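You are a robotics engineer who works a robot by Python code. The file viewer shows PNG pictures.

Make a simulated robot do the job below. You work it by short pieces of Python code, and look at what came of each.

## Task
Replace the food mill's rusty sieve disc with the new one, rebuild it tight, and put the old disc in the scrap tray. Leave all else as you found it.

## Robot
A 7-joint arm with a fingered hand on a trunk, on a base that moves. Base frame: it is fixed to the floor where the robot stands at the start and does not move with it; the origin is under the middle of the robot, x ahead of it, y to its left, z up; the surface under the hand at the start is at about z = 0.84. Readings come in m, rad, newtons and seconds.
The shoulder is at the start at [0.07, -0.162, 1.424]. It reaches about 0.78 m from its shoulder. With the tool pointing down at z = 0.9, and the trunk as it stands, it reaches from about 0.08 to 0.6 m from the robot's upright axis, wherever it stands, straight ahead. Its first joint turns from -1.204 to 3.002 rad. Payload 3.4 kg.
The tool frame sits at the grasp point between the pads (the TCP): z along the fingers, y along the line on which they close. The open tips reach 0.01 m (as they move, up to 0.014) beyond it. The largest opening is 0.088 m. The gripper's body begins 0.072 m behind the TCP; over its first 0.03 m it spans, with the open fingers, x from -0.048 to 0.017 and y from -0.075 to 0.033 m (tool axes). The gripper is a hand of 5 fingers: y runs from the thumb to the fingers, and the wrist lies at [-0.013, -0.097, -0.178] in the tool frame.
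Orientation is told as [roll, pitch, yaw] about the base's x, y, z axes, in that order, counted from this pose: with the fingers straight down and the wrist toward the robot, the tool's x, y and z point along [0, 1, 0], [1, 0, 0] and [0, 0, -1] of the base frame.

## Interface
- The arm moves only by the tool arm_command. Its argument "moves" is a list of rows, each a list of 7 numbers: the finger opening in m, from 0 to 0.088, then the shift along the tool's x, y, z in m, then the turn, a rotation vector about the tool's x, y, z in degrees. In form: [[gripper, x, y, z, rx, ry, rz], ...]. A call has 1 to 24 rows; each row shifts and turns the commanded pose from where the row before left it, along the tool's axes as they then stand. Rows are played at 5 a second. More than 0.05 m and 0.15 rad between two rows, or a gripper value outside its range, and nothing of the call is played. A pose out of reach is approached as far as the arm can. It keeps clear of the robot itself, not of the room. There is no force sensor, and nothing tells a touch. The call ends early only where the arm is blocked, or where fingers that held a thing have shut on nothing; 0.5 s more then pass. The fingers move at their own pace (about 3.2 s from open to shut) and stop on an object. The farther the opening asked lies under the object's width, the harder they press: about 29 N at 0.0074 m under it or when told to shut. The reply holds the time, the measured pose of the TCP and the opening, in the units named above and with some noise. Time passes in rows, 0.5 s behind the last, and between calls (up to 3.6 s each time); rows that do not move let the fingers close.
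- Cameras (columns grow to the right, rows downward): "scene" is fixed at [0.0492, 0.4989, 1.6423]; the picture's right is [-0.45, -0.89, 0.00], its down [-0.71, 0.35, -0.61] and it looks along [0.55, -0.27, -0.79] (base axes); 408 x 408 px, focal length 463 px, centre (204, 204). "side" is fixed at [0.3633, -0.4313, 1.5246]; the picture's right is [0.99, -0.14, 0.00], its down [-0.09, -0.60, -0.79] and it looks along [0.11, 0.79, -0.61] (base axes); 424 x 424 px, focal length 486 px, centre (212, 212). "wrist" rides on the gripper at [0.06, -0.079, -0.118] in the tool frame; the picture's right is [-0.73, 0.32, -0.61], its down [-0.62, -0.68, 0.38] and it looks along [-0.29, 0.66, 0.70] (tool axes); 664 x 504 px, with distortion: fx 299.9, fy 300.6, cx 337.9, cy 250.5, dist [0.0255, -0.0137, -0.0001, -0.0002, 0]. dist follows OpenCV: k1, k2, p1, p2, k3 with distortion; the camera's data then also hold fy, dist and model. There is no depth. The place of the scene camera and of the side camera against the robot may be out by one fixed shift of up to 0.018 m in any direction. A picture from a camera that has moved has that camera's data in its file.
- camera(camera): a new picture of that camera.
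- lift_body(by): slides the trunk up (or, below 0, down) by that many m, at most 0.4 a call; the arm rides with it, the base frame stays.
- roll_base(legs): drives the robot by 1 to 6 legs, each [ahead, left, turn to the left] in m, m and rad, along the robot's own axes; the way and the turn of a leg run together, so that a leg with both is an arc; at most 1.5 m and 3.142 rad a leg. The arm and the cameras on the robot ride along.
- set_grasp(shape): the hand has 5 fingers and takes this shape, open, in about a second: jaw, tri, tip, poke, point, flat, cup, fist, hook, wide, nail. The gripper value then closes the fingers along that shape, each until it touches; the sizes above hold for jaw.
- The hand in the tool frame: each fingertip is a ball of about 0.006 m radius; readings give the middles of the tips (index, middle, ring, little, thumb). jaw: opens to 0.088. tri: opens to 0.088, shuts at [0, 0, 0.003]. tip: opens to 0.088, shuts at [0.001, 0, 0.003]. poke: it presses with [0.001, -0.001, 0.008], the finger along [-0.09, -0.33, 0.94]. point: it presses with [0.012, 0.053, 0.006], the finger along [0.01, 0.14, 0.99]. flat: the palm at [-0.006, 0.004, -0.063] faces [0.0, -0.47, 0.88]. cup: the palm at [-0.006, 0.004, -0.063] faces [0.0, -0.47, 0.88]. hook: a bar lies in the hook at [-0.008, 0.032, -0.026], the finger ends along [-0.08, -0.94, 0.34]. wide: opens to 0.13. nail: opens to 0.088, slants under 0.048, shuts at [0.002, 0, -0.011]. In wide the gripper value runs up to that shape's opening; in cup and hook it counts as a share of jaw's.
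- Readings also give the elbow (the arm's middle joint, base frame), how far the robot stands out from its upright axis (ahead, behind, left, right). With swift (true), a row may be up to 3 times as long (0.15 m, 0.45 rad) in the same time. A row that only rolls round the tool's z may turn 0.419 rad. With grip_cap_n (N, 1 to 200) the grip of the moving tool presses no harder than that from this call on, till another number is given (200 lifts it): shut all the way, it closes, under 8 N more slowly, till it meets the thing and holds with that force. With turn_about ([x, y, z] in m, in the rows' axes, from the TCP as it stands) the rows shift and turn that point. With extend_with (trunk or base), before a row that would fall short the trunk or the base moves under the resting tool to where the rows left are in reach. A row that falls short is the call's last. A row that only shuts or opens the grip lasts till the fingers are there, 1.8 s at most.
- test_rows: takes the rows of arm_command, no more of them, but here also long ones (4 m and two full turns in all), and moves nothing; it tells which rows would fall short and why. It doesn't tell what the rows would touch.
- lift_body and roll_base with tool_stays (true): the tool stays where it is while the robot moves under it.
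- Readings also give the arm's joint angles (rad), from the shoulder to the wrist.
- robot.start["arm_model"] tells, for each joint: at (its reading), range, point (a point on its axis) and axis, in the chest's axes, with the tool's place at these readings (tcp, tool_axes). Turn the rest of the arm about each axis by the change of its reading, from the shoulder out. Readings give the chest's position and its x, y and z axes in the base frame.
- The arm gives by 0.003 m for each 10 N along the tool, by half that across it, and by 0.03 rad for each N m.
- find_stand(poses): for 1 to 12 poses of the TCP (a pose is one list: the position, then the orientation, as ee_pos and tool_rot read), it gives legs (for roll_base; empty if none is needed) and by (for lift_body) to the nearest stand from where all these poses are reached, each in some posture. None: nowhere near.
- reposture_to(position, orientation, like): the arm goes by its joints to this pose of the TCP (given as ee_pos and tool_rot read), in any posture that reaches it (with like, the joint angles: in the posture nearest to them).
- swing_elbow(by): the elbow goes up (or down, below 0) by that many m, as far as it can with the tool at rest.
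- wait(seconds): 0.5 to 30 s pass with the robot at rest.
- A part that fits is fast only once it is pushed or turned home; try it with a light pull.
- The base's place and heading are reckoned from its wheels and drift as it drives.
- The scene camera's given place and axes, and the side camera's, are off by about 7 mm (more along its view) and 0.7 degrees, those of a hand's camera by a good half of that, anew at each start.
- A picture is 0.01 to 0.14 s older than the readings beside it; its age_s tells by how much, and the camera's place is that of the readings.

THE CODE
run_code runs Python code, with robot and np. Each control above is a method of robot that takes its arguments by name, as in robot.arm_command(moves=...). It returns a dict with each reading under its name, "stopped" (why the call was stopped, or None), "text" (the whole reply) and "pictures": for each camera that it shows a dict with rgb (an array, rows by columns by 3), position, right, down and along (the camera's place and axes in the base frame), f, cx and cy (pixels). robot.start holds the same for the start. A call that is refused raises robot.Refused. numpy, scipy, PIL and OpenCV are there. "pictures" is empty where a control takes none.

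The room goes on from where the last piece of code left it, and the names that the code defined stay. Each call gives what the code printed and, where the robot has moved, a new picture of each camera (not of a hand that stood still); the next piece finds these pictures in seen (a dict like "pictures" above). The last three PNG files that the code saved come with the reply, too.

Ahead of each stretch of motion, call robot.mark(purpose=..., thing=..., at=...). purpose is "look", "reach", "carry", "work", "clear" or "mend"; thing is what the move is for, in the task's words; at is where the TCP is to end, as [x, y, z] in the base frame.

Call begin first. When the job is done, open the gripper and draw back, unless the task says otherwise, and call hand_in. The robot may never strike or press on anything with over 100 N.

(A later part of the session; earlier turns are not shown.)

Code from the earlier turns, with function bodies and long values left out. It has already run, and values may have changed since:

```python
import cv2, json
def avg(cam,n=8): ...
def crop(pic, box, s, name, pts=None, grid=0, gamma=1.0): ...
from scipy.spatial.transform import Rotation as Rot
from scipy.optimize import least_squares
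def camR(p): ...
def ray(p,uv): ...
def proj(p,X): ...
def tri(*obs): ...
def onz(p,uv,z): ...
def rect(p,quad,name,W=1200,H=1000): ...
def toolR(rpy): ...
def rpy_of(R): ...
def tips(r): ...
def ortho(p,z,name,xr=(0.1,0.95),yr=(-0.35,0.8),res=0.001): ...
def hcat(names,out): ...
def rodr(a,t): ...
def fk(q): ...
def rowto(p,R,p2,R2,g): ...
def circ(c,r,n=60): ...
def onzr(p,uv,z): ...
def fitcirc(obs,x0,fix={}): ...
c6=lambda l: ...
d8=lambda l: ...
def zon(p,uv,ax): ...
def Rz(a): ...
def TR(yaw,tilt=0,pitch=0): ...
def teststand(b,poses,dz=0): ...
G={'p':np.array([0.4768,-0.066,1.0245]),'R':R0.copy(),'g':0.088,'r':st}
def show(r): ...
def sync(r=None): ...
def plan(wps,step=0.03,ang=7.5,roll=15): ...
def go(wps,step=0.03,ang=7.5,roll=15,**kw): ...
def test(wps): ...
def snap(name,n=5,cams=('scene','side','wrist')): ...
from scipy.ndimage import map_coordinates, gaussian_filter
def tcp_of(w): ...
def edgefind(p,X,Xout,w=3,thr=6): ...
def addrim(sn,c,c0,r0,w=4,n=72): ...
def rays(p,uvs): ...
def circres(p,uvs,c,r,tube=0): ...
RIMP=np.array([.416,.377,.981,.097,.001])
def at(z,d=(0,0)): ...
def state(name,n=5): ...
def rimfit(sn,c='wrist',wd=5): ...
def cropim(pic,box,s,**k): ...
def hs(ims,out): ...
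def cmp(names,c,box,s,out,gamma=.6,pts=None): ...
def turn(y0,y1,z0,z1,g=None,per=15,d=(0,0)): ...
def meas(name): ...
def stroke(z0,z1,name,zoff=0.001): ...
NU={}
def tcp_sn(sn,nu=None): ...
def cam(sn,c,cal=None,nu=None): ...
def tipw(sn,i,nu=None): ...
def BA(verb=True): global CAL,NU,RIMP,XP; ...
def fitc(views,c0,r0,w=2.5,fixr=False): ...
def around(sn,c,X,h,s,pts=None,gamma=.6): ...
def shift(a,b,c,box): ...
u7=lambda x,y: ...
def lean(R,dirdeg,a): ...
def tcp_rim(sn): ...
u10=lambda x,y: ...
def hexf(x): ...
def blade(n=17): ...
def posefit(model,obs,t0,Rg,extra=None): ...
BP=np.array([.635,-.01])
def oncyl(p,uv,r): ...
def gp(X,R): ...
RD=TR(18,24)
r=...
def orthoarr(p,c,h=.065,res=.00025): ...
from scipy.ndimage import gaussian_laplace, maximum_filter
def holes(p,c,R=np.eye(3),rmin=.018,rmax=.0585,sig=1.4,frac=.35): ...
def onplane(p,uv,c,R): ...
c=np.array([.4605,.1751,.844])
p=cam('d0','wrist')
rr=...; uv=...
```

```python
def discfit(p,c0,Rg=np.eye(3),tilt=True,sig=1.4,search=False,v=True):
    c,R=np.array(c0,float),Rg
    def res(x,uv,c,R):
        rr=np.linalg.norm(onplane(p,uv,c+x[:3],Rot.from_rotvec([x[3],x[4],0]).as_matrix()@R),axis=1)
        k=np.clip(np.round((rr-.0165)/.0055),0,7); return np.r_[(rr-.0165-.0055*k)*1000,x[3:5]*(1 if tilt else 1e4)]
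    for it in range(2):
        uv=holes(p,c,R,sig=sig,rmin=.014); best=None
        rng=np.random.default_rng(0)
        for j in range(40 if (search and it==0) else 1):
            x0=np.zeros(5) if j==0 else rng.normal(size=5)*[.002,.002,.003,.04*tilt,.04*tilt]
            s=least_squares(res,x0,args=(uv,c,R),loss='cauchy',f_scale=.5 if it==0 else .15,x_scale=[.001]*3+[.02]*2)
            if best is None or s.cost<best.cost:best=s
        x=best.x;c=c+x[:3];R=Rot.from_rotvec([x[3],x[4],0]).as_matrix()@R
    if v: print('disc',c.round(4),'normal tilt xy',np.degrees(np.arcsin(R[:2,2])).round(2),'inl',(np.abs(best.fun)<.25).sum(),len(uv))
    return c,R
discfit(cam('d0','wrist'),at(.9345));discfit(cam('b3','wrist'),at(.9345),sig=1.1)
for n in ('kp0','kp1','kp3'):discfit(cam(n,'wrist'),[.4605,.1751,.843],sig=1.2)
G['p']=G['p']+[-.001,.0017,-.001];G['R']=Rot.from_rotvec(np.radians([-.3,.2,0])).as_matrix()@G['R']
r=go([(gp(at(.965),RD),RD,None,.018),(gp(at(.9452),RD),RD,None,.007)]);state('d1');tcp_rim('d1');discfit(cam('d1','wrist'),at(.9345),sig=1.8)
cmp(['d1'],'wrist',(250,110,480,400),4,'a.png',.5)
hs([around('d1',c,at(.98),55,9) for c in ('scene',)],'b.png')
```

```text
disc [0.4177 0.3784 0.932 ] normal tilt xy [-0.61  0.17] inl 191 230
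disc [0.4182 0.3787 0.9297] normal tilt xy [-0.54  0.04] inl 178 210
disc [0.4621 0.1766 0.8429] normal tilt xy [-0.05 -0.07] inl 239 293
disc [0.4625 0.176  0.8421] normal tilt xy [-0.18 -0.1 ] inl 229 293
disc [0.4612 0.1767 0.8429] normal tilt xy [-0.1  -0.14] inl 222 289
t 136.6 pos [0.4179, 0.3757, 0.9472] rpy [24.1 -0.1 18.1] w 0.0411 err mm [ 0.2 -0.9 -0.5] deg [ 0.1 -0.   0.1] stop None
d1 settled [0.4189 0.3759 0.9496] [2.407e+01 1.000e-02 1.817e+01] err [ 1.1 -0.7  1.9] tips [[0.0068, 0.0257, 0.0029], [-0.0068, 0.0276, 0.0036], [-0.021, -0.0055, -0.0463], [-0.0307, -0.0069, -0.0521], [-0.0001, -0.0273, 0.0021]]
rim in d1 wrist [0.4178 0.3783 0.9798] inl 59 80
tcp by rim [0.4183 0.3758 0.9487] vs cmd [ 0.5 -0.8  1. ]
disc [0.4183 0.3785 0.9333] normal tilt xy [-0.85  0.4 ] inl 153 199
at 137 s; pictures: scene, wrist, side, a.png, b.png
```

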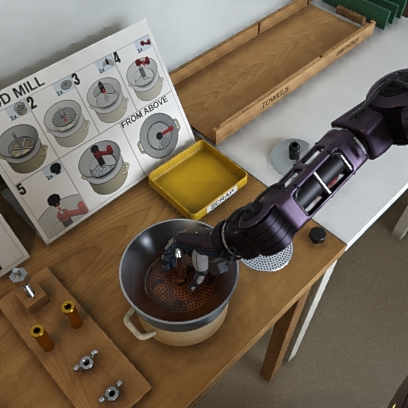

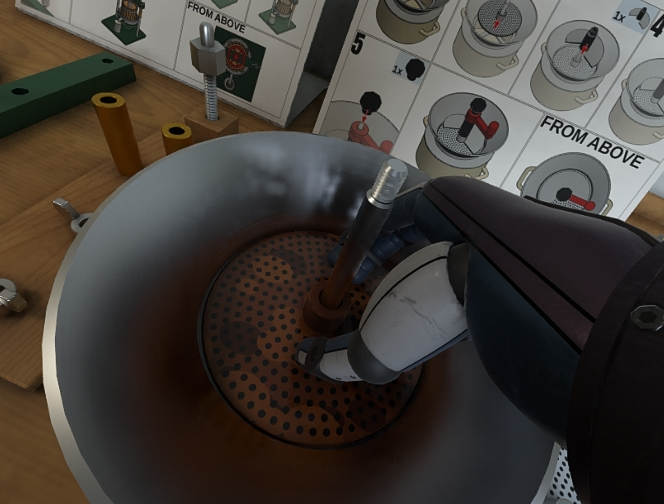

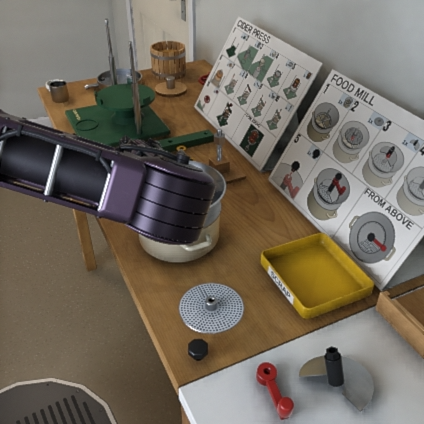

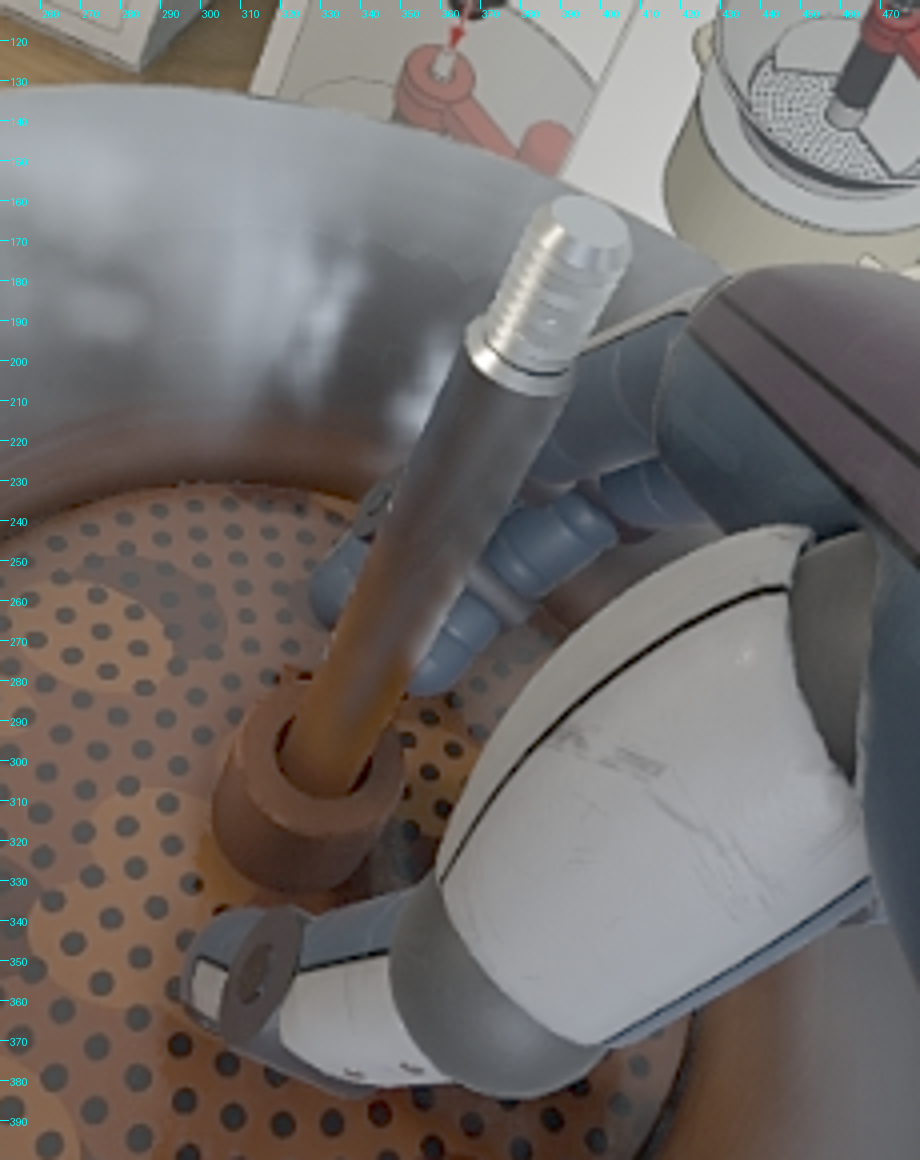

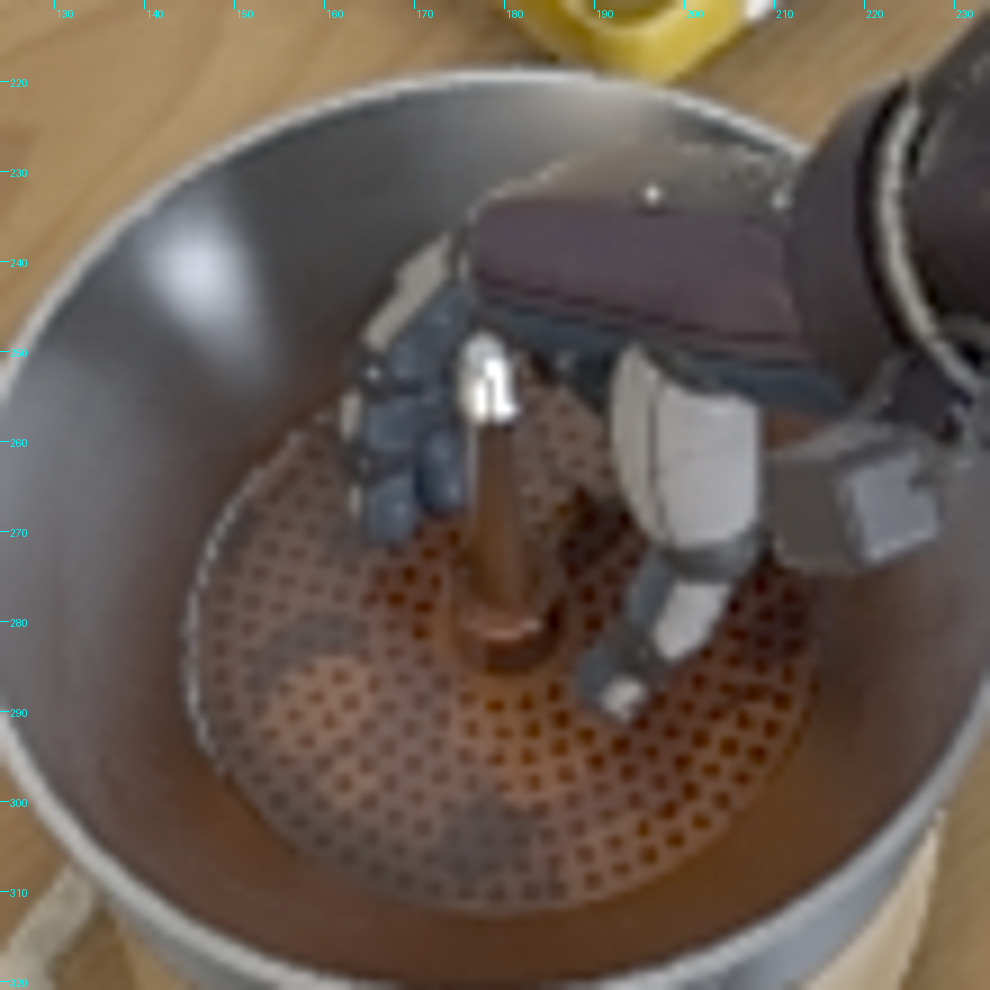

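```python
RS=.985
def discfit(p,c0,Rg=np.eye(3),tilt=True,sig=1.4,search=False,v=True):
    c,R=np.array(c0,float),Rg
    def res(x,uv,c,R):
        rr=np.linalg.norm(onplane(p,uv,c+x[:3],Rot.from_rotvec([x[3],x[4],0]).as_matrix()@R),axis=1)/RS
        k=np.clip(np.round((rr-.0165)/.0055),0,7); return np.r_[(rr-.0165-.0055*k)*1000,x[3:5]*(1 if tilt else 1e4)]
    for it in range(2):
        uv=holes(p,c,R,sig=sig,rmin=.014); best=None
        rng=np.random.default_rng(0)
        for j in range(60 if (search and it==0) else 1):
            x0=np.zeros(5) if j==0 else rng.normal(size=5)*[.002,.002,.003,.06*tilt,.06*tilt]
            s=least_squares(res,x0,args=(uv,c,R),loss='cauchy',f_scale=.5 if it==0 else .15,x_scale=[.001]*3+[.02]*2)
            if best is None or s.cost<best.cost:best=s
        x=best.x;c=c+x[:3];R=Rot.from_rotvec([x[3],x[4],0]).as_matrix()@R
    if v: print('disc',c.round(4),'normal tilt xy',np.degrees(np.arcsin(R[:2,2])).round(2),'inl',(np.abs(best.fun)<.25).sum(),len(uv))
    return c,R
G['p']=G['p']+[.0004,-.001,.0006]
r=go([(gp(at(.9452),RD),None,.035),(None,None,.008)]);state('d2');tcp_rim('d2');discfit(cam('d2','wrist'),at(.935),sig=1.8,search=True)
robot.mark(purpose='work',thing="rusty sieve disc (draw off the post)",at=at(1.06).tolist())
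r=go([(gp(at(.957),RD),None,None,.004)]);state('d3');tcp_rim('d3');discfit(cam('d3','wrist'),at(.946),sig=1.8,search=True)
cmp(['d2','d3'],'wrist',(250,200,420,400),5,'a.png',.5)
hs([around(n,'scene',at(.98),55,8) for n in ('d2','d3')],'b.png')
```

```text
t 138.0 pos [0.4167, 0.3772, 0.947] rpy [24.  -0.1 18.2] w 0.0146 err mm [-1.   0.6 -0.7] deg [ 0.  -0.1  0.2] stop None
d2 settled [0.4168 0.3776 0.9489] [23.96 -0.09 18.16] err [-1.   1.   1.1] tips [[0.0082, 0.0131, 0.0022], [-0.0129, 0.0103, 0.0003], [-0.021, -0.0058, -0.0507], [-0.0298, -0.0067, -0.0561], [-0.0019, -0.0124, 0.0008]]
rim in d2 wrist [0.4169 0.3786 0.9793] inl 58 75
tcp by rim [0.4171 0.3771 0.9484] vs cmd [-0.6  0.5  0.6]
disc [0.417  0.3789 0.9349] normal tilt xy [-0.38 -0.1 ] inl 173 203
t 139.2 pos [0.4216, 0.3748, 0.956] rpy [23.7 -0.1 17.6] w 0.0077 err mm [ 3.9 -1.8 -3.5] deg [-0.3 -0.2 -0.4] stop None
d3 settled [0.4223 0.3757 0.9572] [23.63 -0.05 17.77] err [ 4.6 -0.9 -2.3] tips [[0.0065, 0.0086, 0.0033], [-0.0075, 0.0048, 0.001], [-0.0213, -0.0036, -0.0551], [-0.0304, -0.005, -0.0603], [-0.009, -0.0035, -0.0013]]
rim in d3 wrist [0.4171 0.3799 0.9785] inl 54 77
tcp by rim [0.4225 0.374  0.9576] vs cmd [ 4.8 -2.6 -1.9]
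disc [0.416  0.3805 0.9424] normal tilt xy [-1.25 -0.27] inl 182 218
at 139 s; pictures: scene, wrist, side, a.png, b.png
```

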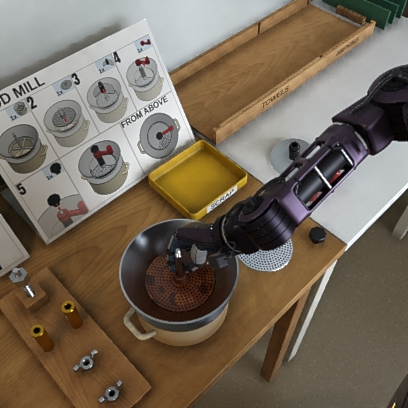

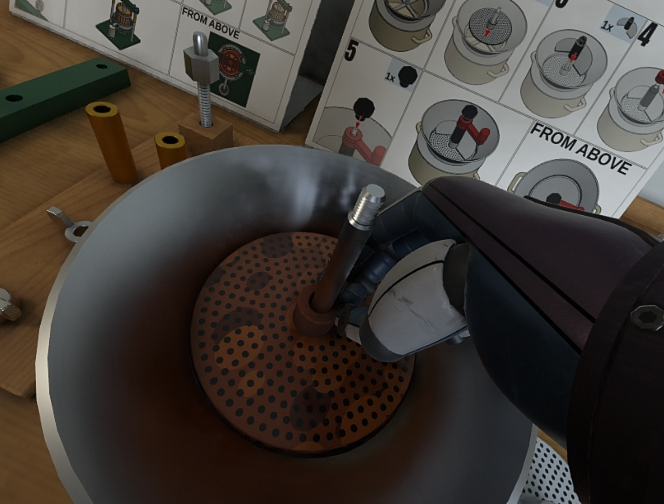

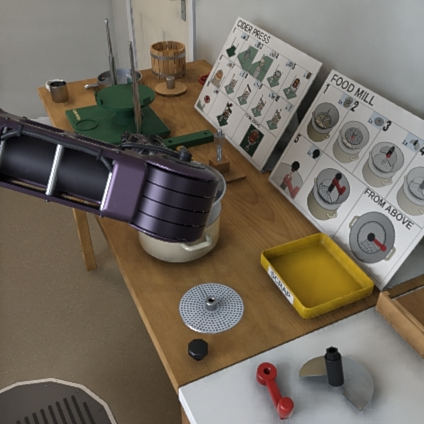

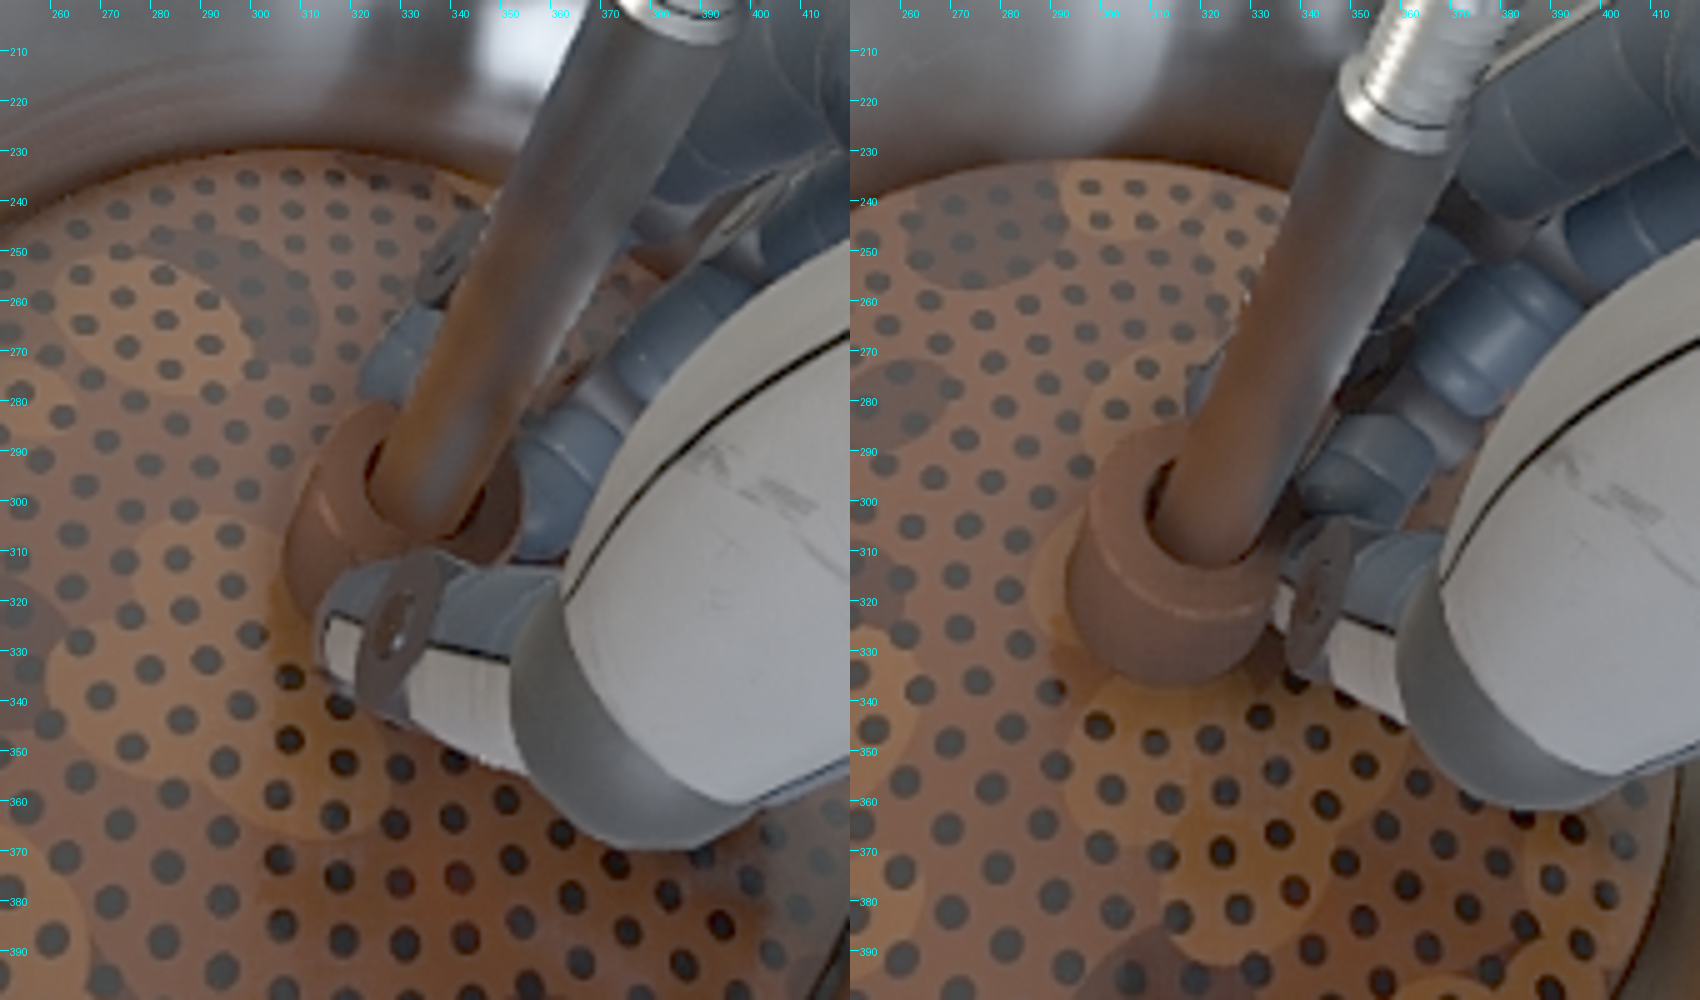

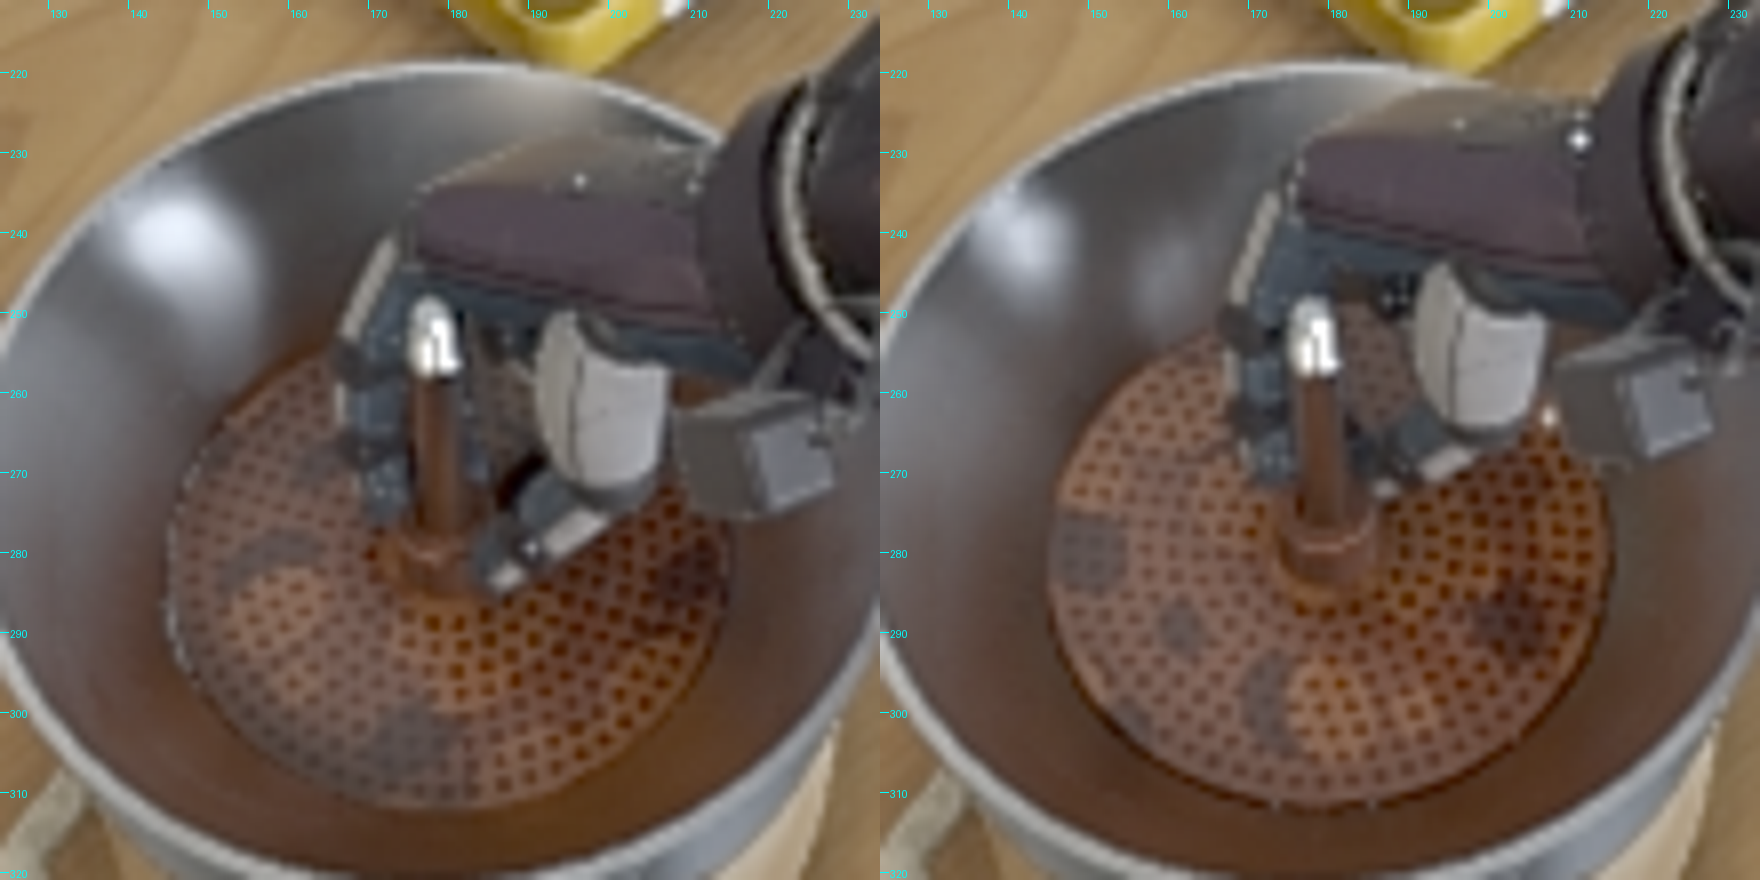

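```python
robot.mark(purpose='mend',thing="rusty sieve disc (grip again)",at=gp(at(.9452),RD).tolist())
r=go([(gp(at(.947),RD),None,None,.005),(None,None,.038)]);state('d4');tcp_rim('d4');discfit(cam('d4','wrist'),at(.935),sig=1.8,search=True);rimfit('d4','scene',2.5);rimfit('d1','scene',2.5)
cmp(['d1','d4'],'wrist',(250,200,420,400),5,'a.png',.5)
```

```text
t 140.8 pos [0.4188, 0.3787, 0.9479] rpy [24.   0.  18.1] w 0.0379 err mm [ 1.1  2.1 -1.6] deg [0.  0.  0.1] stop None
d4 settled [0.4177 0.3781 0.9497] [24.04  0.11 18.12] err [-0.   1.5  0.1] tips [[0.0085, 0.0251, 0.0023], [-0.0071, 0.0247, 0.0033], [-0.0205, -0.0059, -0.0454], [-0.031, -0.0067, -0.0525], [0.0006, -0.0259, 0.0028]]
rim in d4 wrist [0.4166 0.3792 0.9787] inl 52 75
tcp by rim [0.4184 0.377  0.9499] vs cmd [0.6 0.4 0.3]
disc [0.4161 0.3796 0.9348] normal tilt xy [-0.6   0.49] inl 154 196
rim in d4 scene [0.4171 0.3784 0.9794] inl 99 115
rim in d1 scene [0.4172 0.3784 0.9794] inl 99 116
at 141 s; pictures: scene, wrist, side, a.png
```

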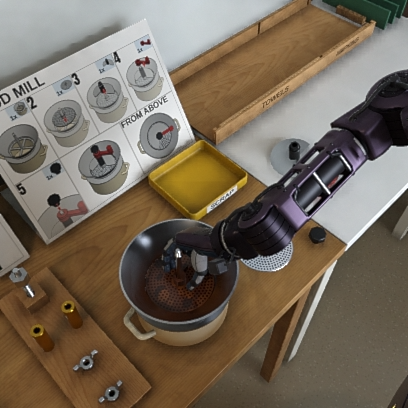

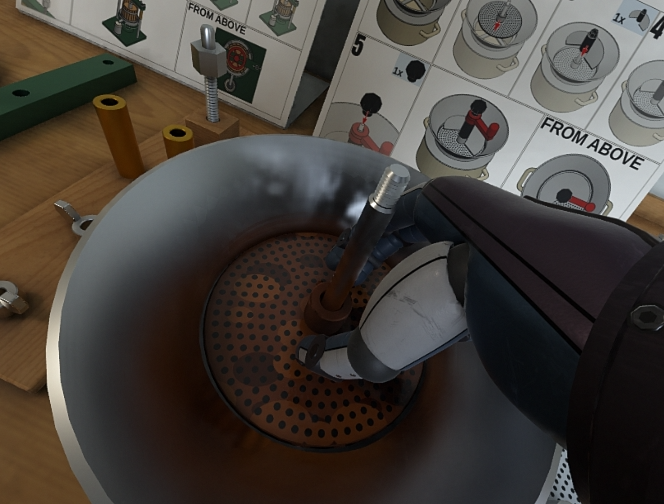

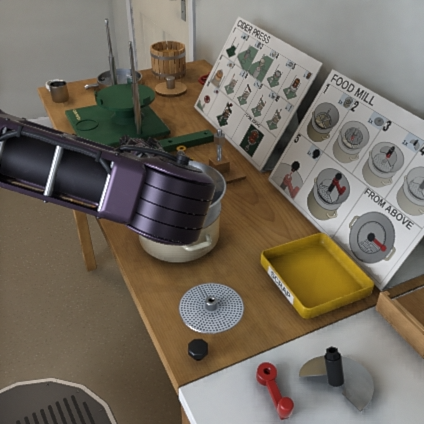

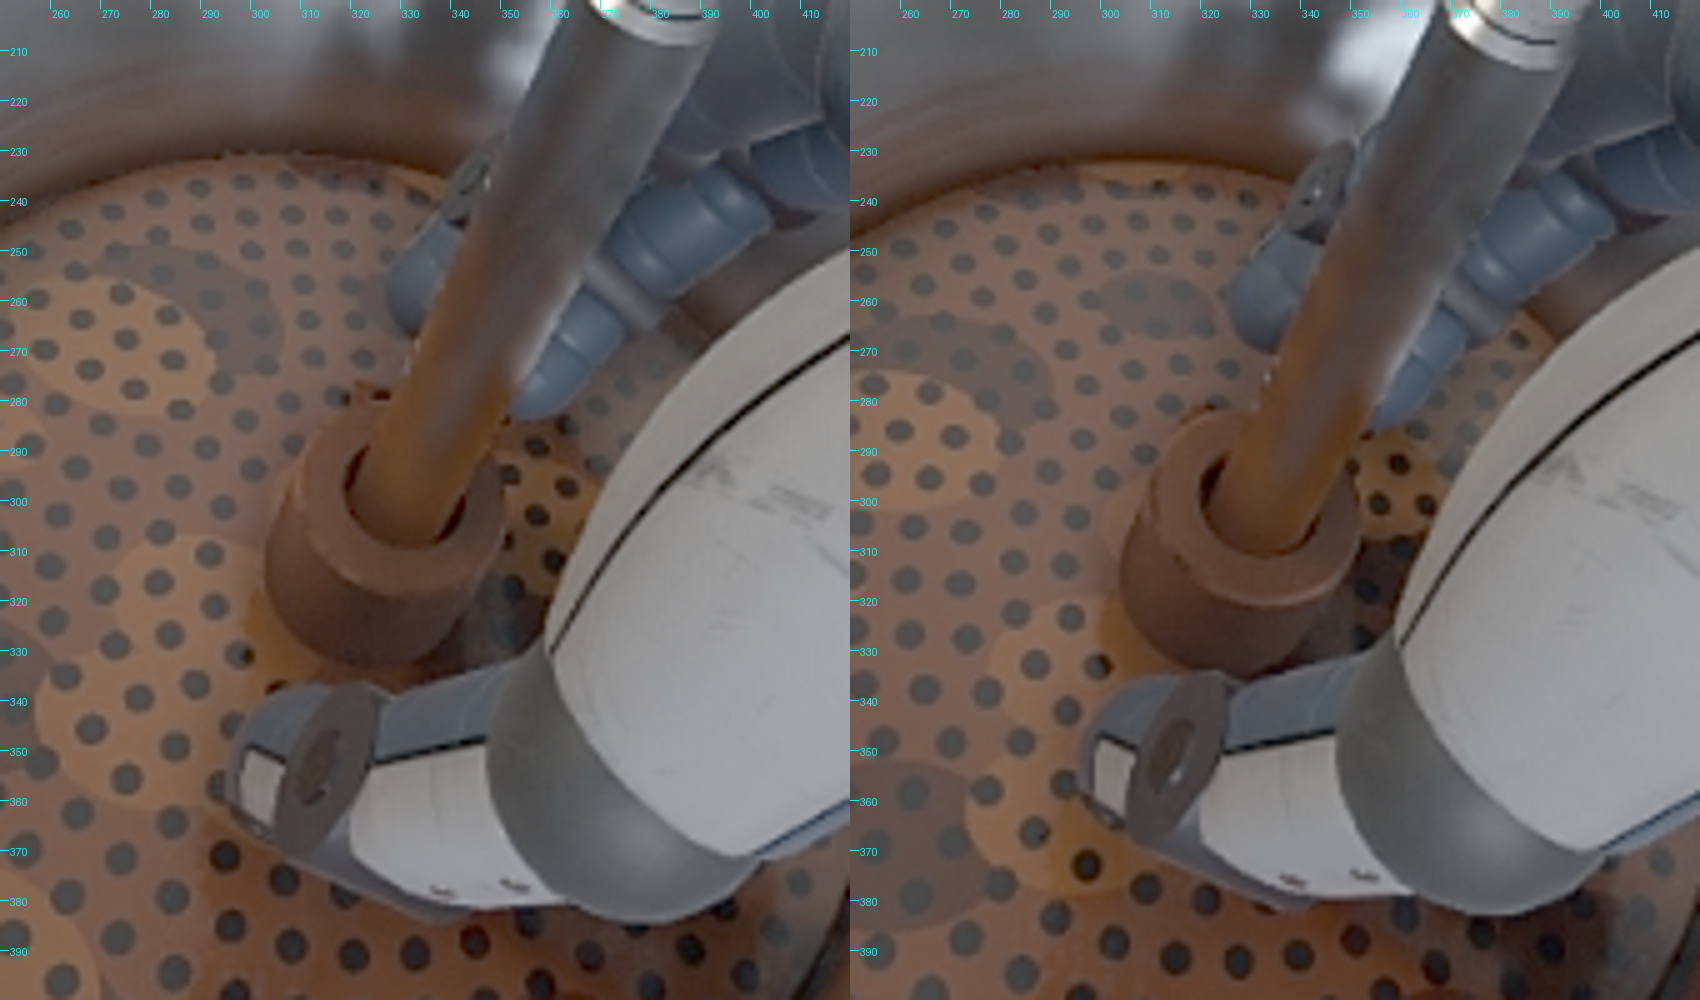

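```python
ex=np.array([-np.sin(np.radians(18)),np.cos(np.radians(18)),0]);ey=np.array([np.cos(np.radians(18)),np.sin(np.radians(18)),0])
p1=G['p']+ex*.001-ey*.0008+[0,0,-.0015]
r=go([(p1,None,.032),(None,None,.0),(None,None,.0)],grip_cap_n=7);state('d5');tcp_rim('d5');c,R=discfit(cam('d5','wrist'),at(.935),sig=1.8,search=True)
dv=c-tcp_sn('d5')[0];print(dv@ex,dv@ey,dv[2])
cmp(['d2','d5'],'wrist',(250,200,420,400),5,'a.png',.5)
```

```text
t 142.9 pos [0.4163, 0.3782, 0.9471] rpy [24.   0.  18.1] w 0.0181 err mm [-0.3  0.9 -0.9] deg [0.  0.  0.1] stop None
d5 settled [0.4165 0.3783 0.9478] [23.93  0.06 18.04] err [-0.2  1.  -0.3] tips [[0.0063, 0.0122, 0.0026], [-0.0073, 0.0138, 0.0037], [-0.0206, -0.0055, -0.0502], [-0.0312, -0.0056, -0.0566], [0.0004, -0.0145, 0.0025]]
rim in d5 wrist [0.4168 0.3785 0.9786] inl 52 73
tcp by rim [0.4169 0.378  0.948 ] vs cmd [ 0.3  0.7 -0. ]
disc [0.4156 0.3783 0.9341] normal tilt xy [-0.59  0.12] inl 166 204
0.00022595597921158095 -0.0008386380479899892 -0.013652749365595018
at 143 s; pictures: scene, wrist, side, a.png
```

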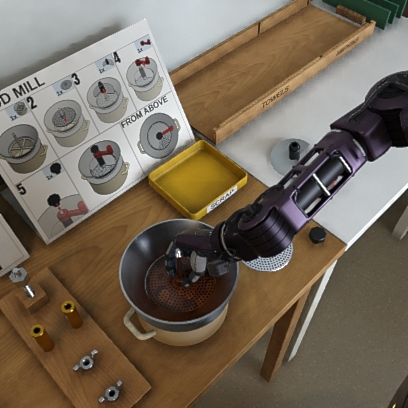

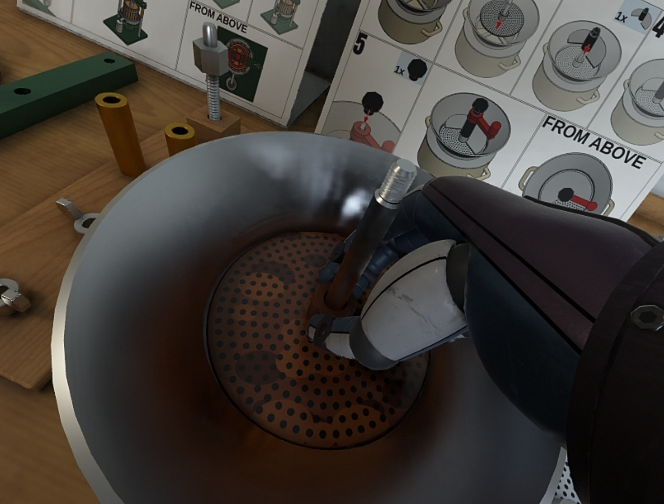

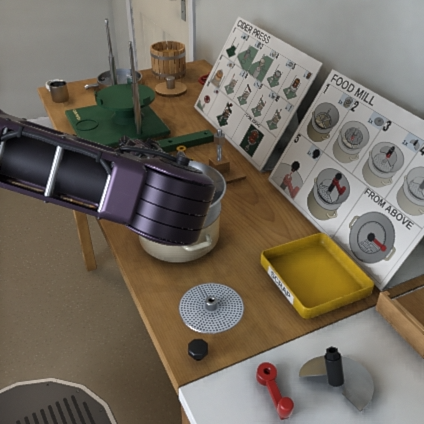

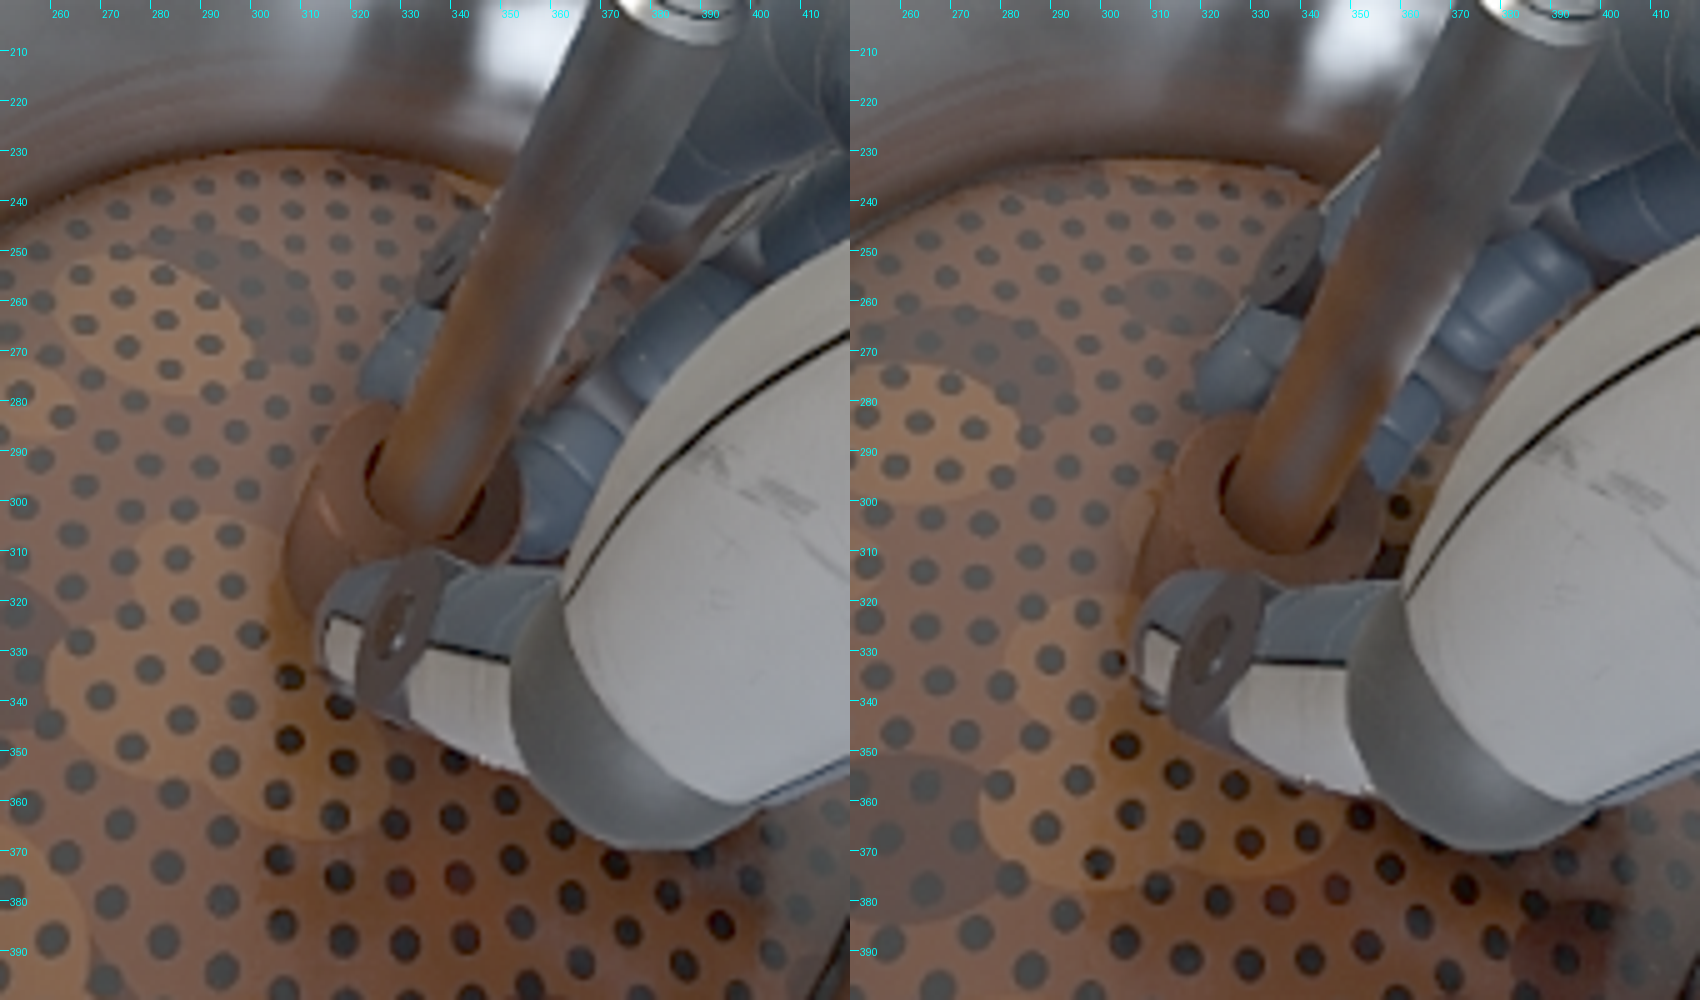

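```python
robot.mark(purpose='work',thing="rusty sieve disc (draw off the post)",at=at(1.06).tolist())
def inhand(n,dz=-.0137,Rg=np.eye(3)):
    t,Rt=tcp_sn(n);c,R=discfit(cam(n,'wrist'),t+[0,0,dz],Rg,sig=1.8,search=True);dv=c-t;print(' rel',(np.array([dv@ex,dv@ey,dv[2]])*1000).round(1));return c,R
r=go([(G['p']+[0,0,.02],None,None,.005)],grip_cap_n=10);state('d6');tcp_rim('d6');inhand('d6')
cmp(['d5','d6'],'wrist',(250,200,420,400),5,'a.png',.5)
```

```text
t 144.3 pos [0.4176, 0.3787, 0.9671] rpy [24.  0. 18.] w 0.0157 err mm [ 1.   1.4 -0.9] deg [0. 0. 0.] stop None
d6 settled [0.417  0.3793 0.968 ] [2.398e+01 1.000e-02 1.812e+01] err [ 0.4  2.  -0. ] tips [[0.0063, 0.0122, 0.0026], [-0.0073, 0.0138, 0.0037], [-0.0211, -0.0032, -0.055], [-0.0309, -0.0043, -0.0587], [0.0005, -0.0142, 0.0019]]
rim in d6 wrist [0.4168 0.3783 0.9801] inl 43 78
tcp by rim [0.4175 0.3792 0.9668] vs cmd [ 0.8  1.9 -1.2]
disc [0.4162 0.3795 0.9542] normal tilt xy [ 1.24 -1.99] inl 173 208
 rel [  0.4  -0.8 -13.9]
at 144 s; pictures: scene, wrist, side, a.png
```

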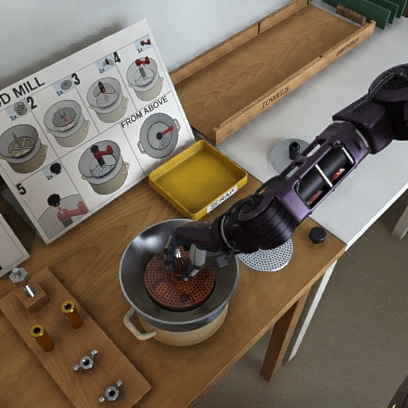

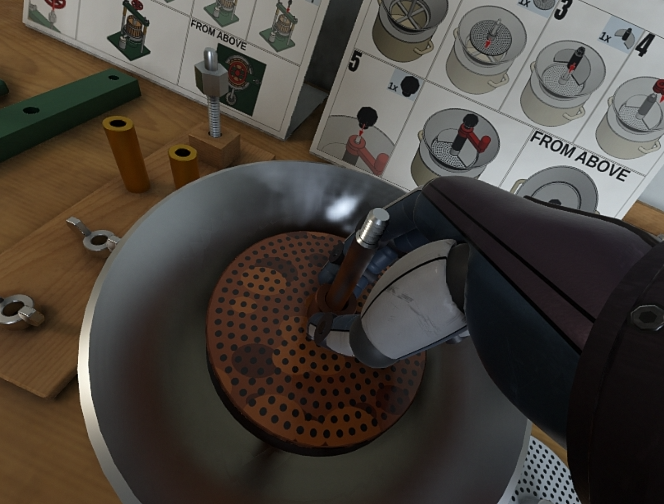

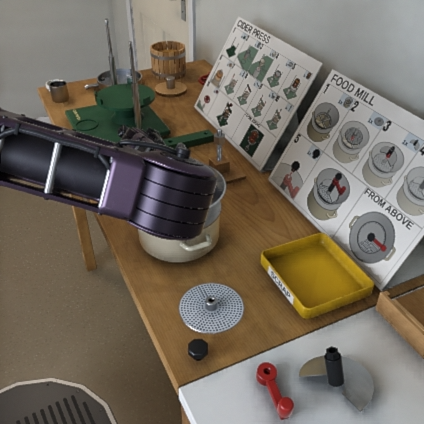

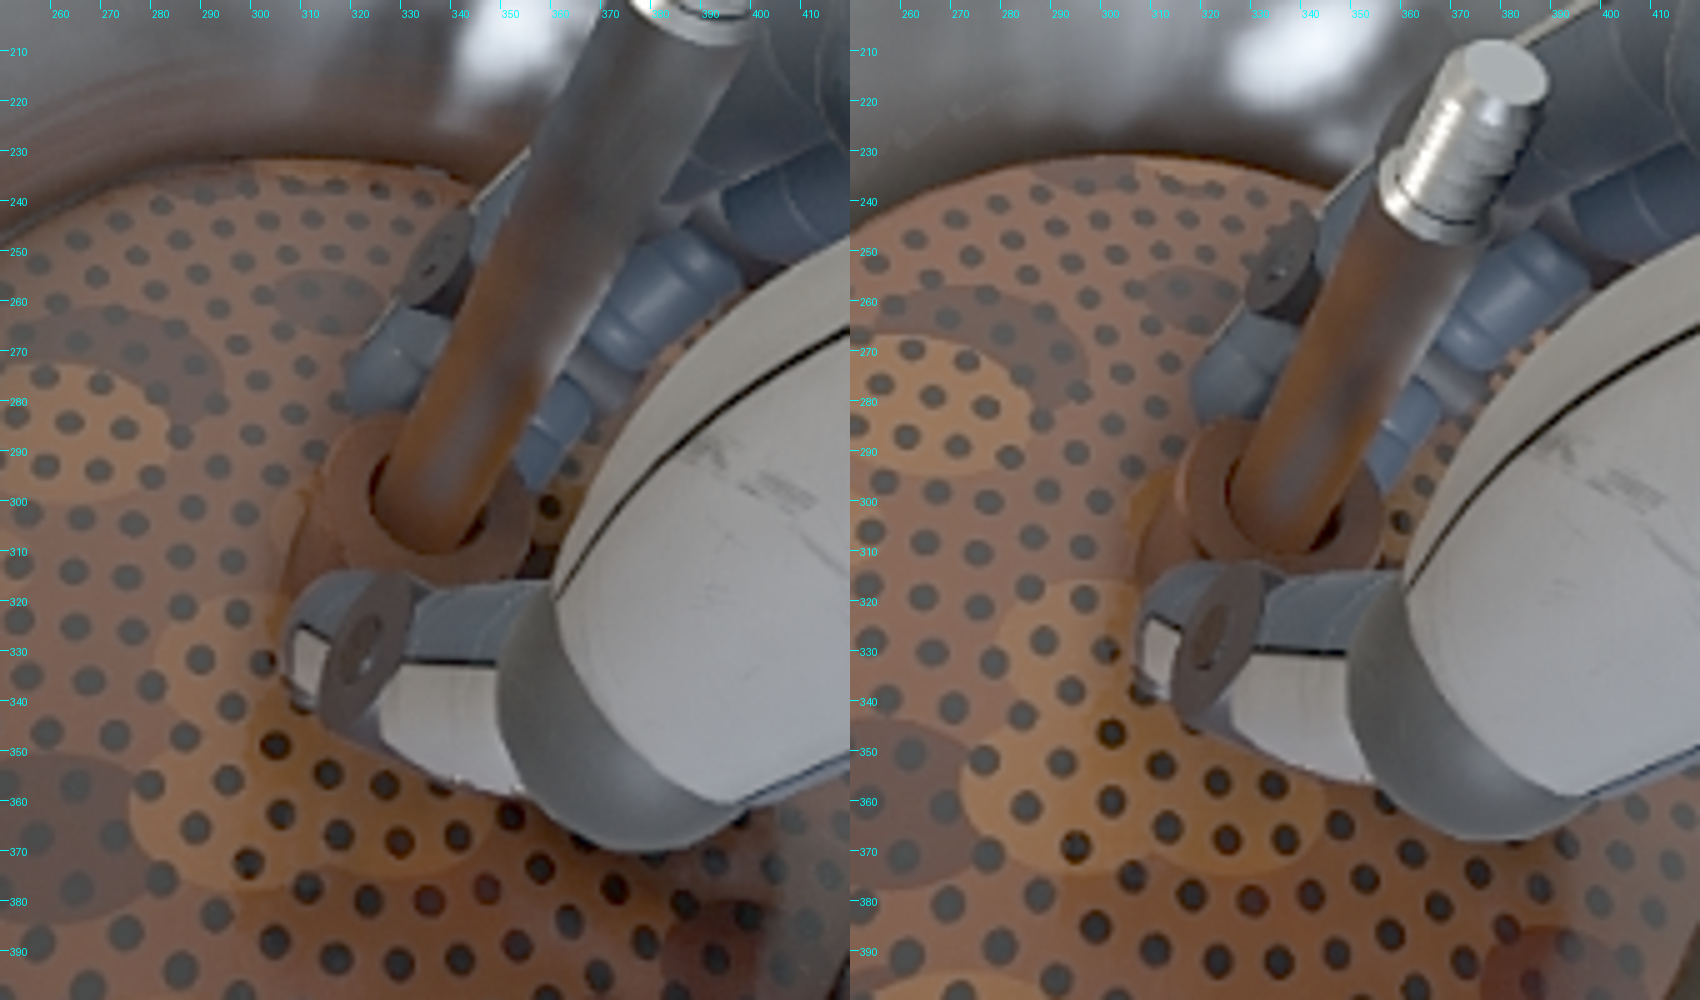

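```python
RD2=lean(RD,130,2)
r=go([(G['p']+[0,0,.01],RD2,None,.005),(G['p']+[0,0,.084],None,None,.0085),(G['p']+[0,0,.10],None,None,.016)]);state('d7');tcp_rim('d7');c,R=inhand('d7')
cmp(['d6','d7'],'wrist',(250,200,420,400),5,'a.png',.5)
```

```text
t 147.0 pos [0.4179, 0.3798, 1.0661] rpy [22.3 -1.  18.2] w 0.0156 err mm [ 1.3  2.5 -1.9] deg [ 0.3 -0.2  0.2] stop None
d7 settled [0.4184 0.3796 1.0672] [22.05 -0.95 18.19] err [ 1.7  2.3 -0.9] tips [[0.0067, 0.0111, 0.0032], [-0.0073, 0.0138, 0.0037], [-0.0211, -0.0032, -0.055], [-0.0309, -0.0043, -0.0587], [0.0005, -0.0142, 0.0019]]
rim in d7 wrist [0.4183 0.3787 0.9798] inl 48 82
tcp by rim [0.4173 0.3791 1.0662] vs cmd [ 0.6  1.8 -1.8]
disc [0.4176 0.3796 1.0532] normal tilt xy [ 1.09 -1.77] inl 171 202
 rel [  0.2  -0.8 -13.9]
at 147 s; pictures: scene, wrist, side, a.png
```

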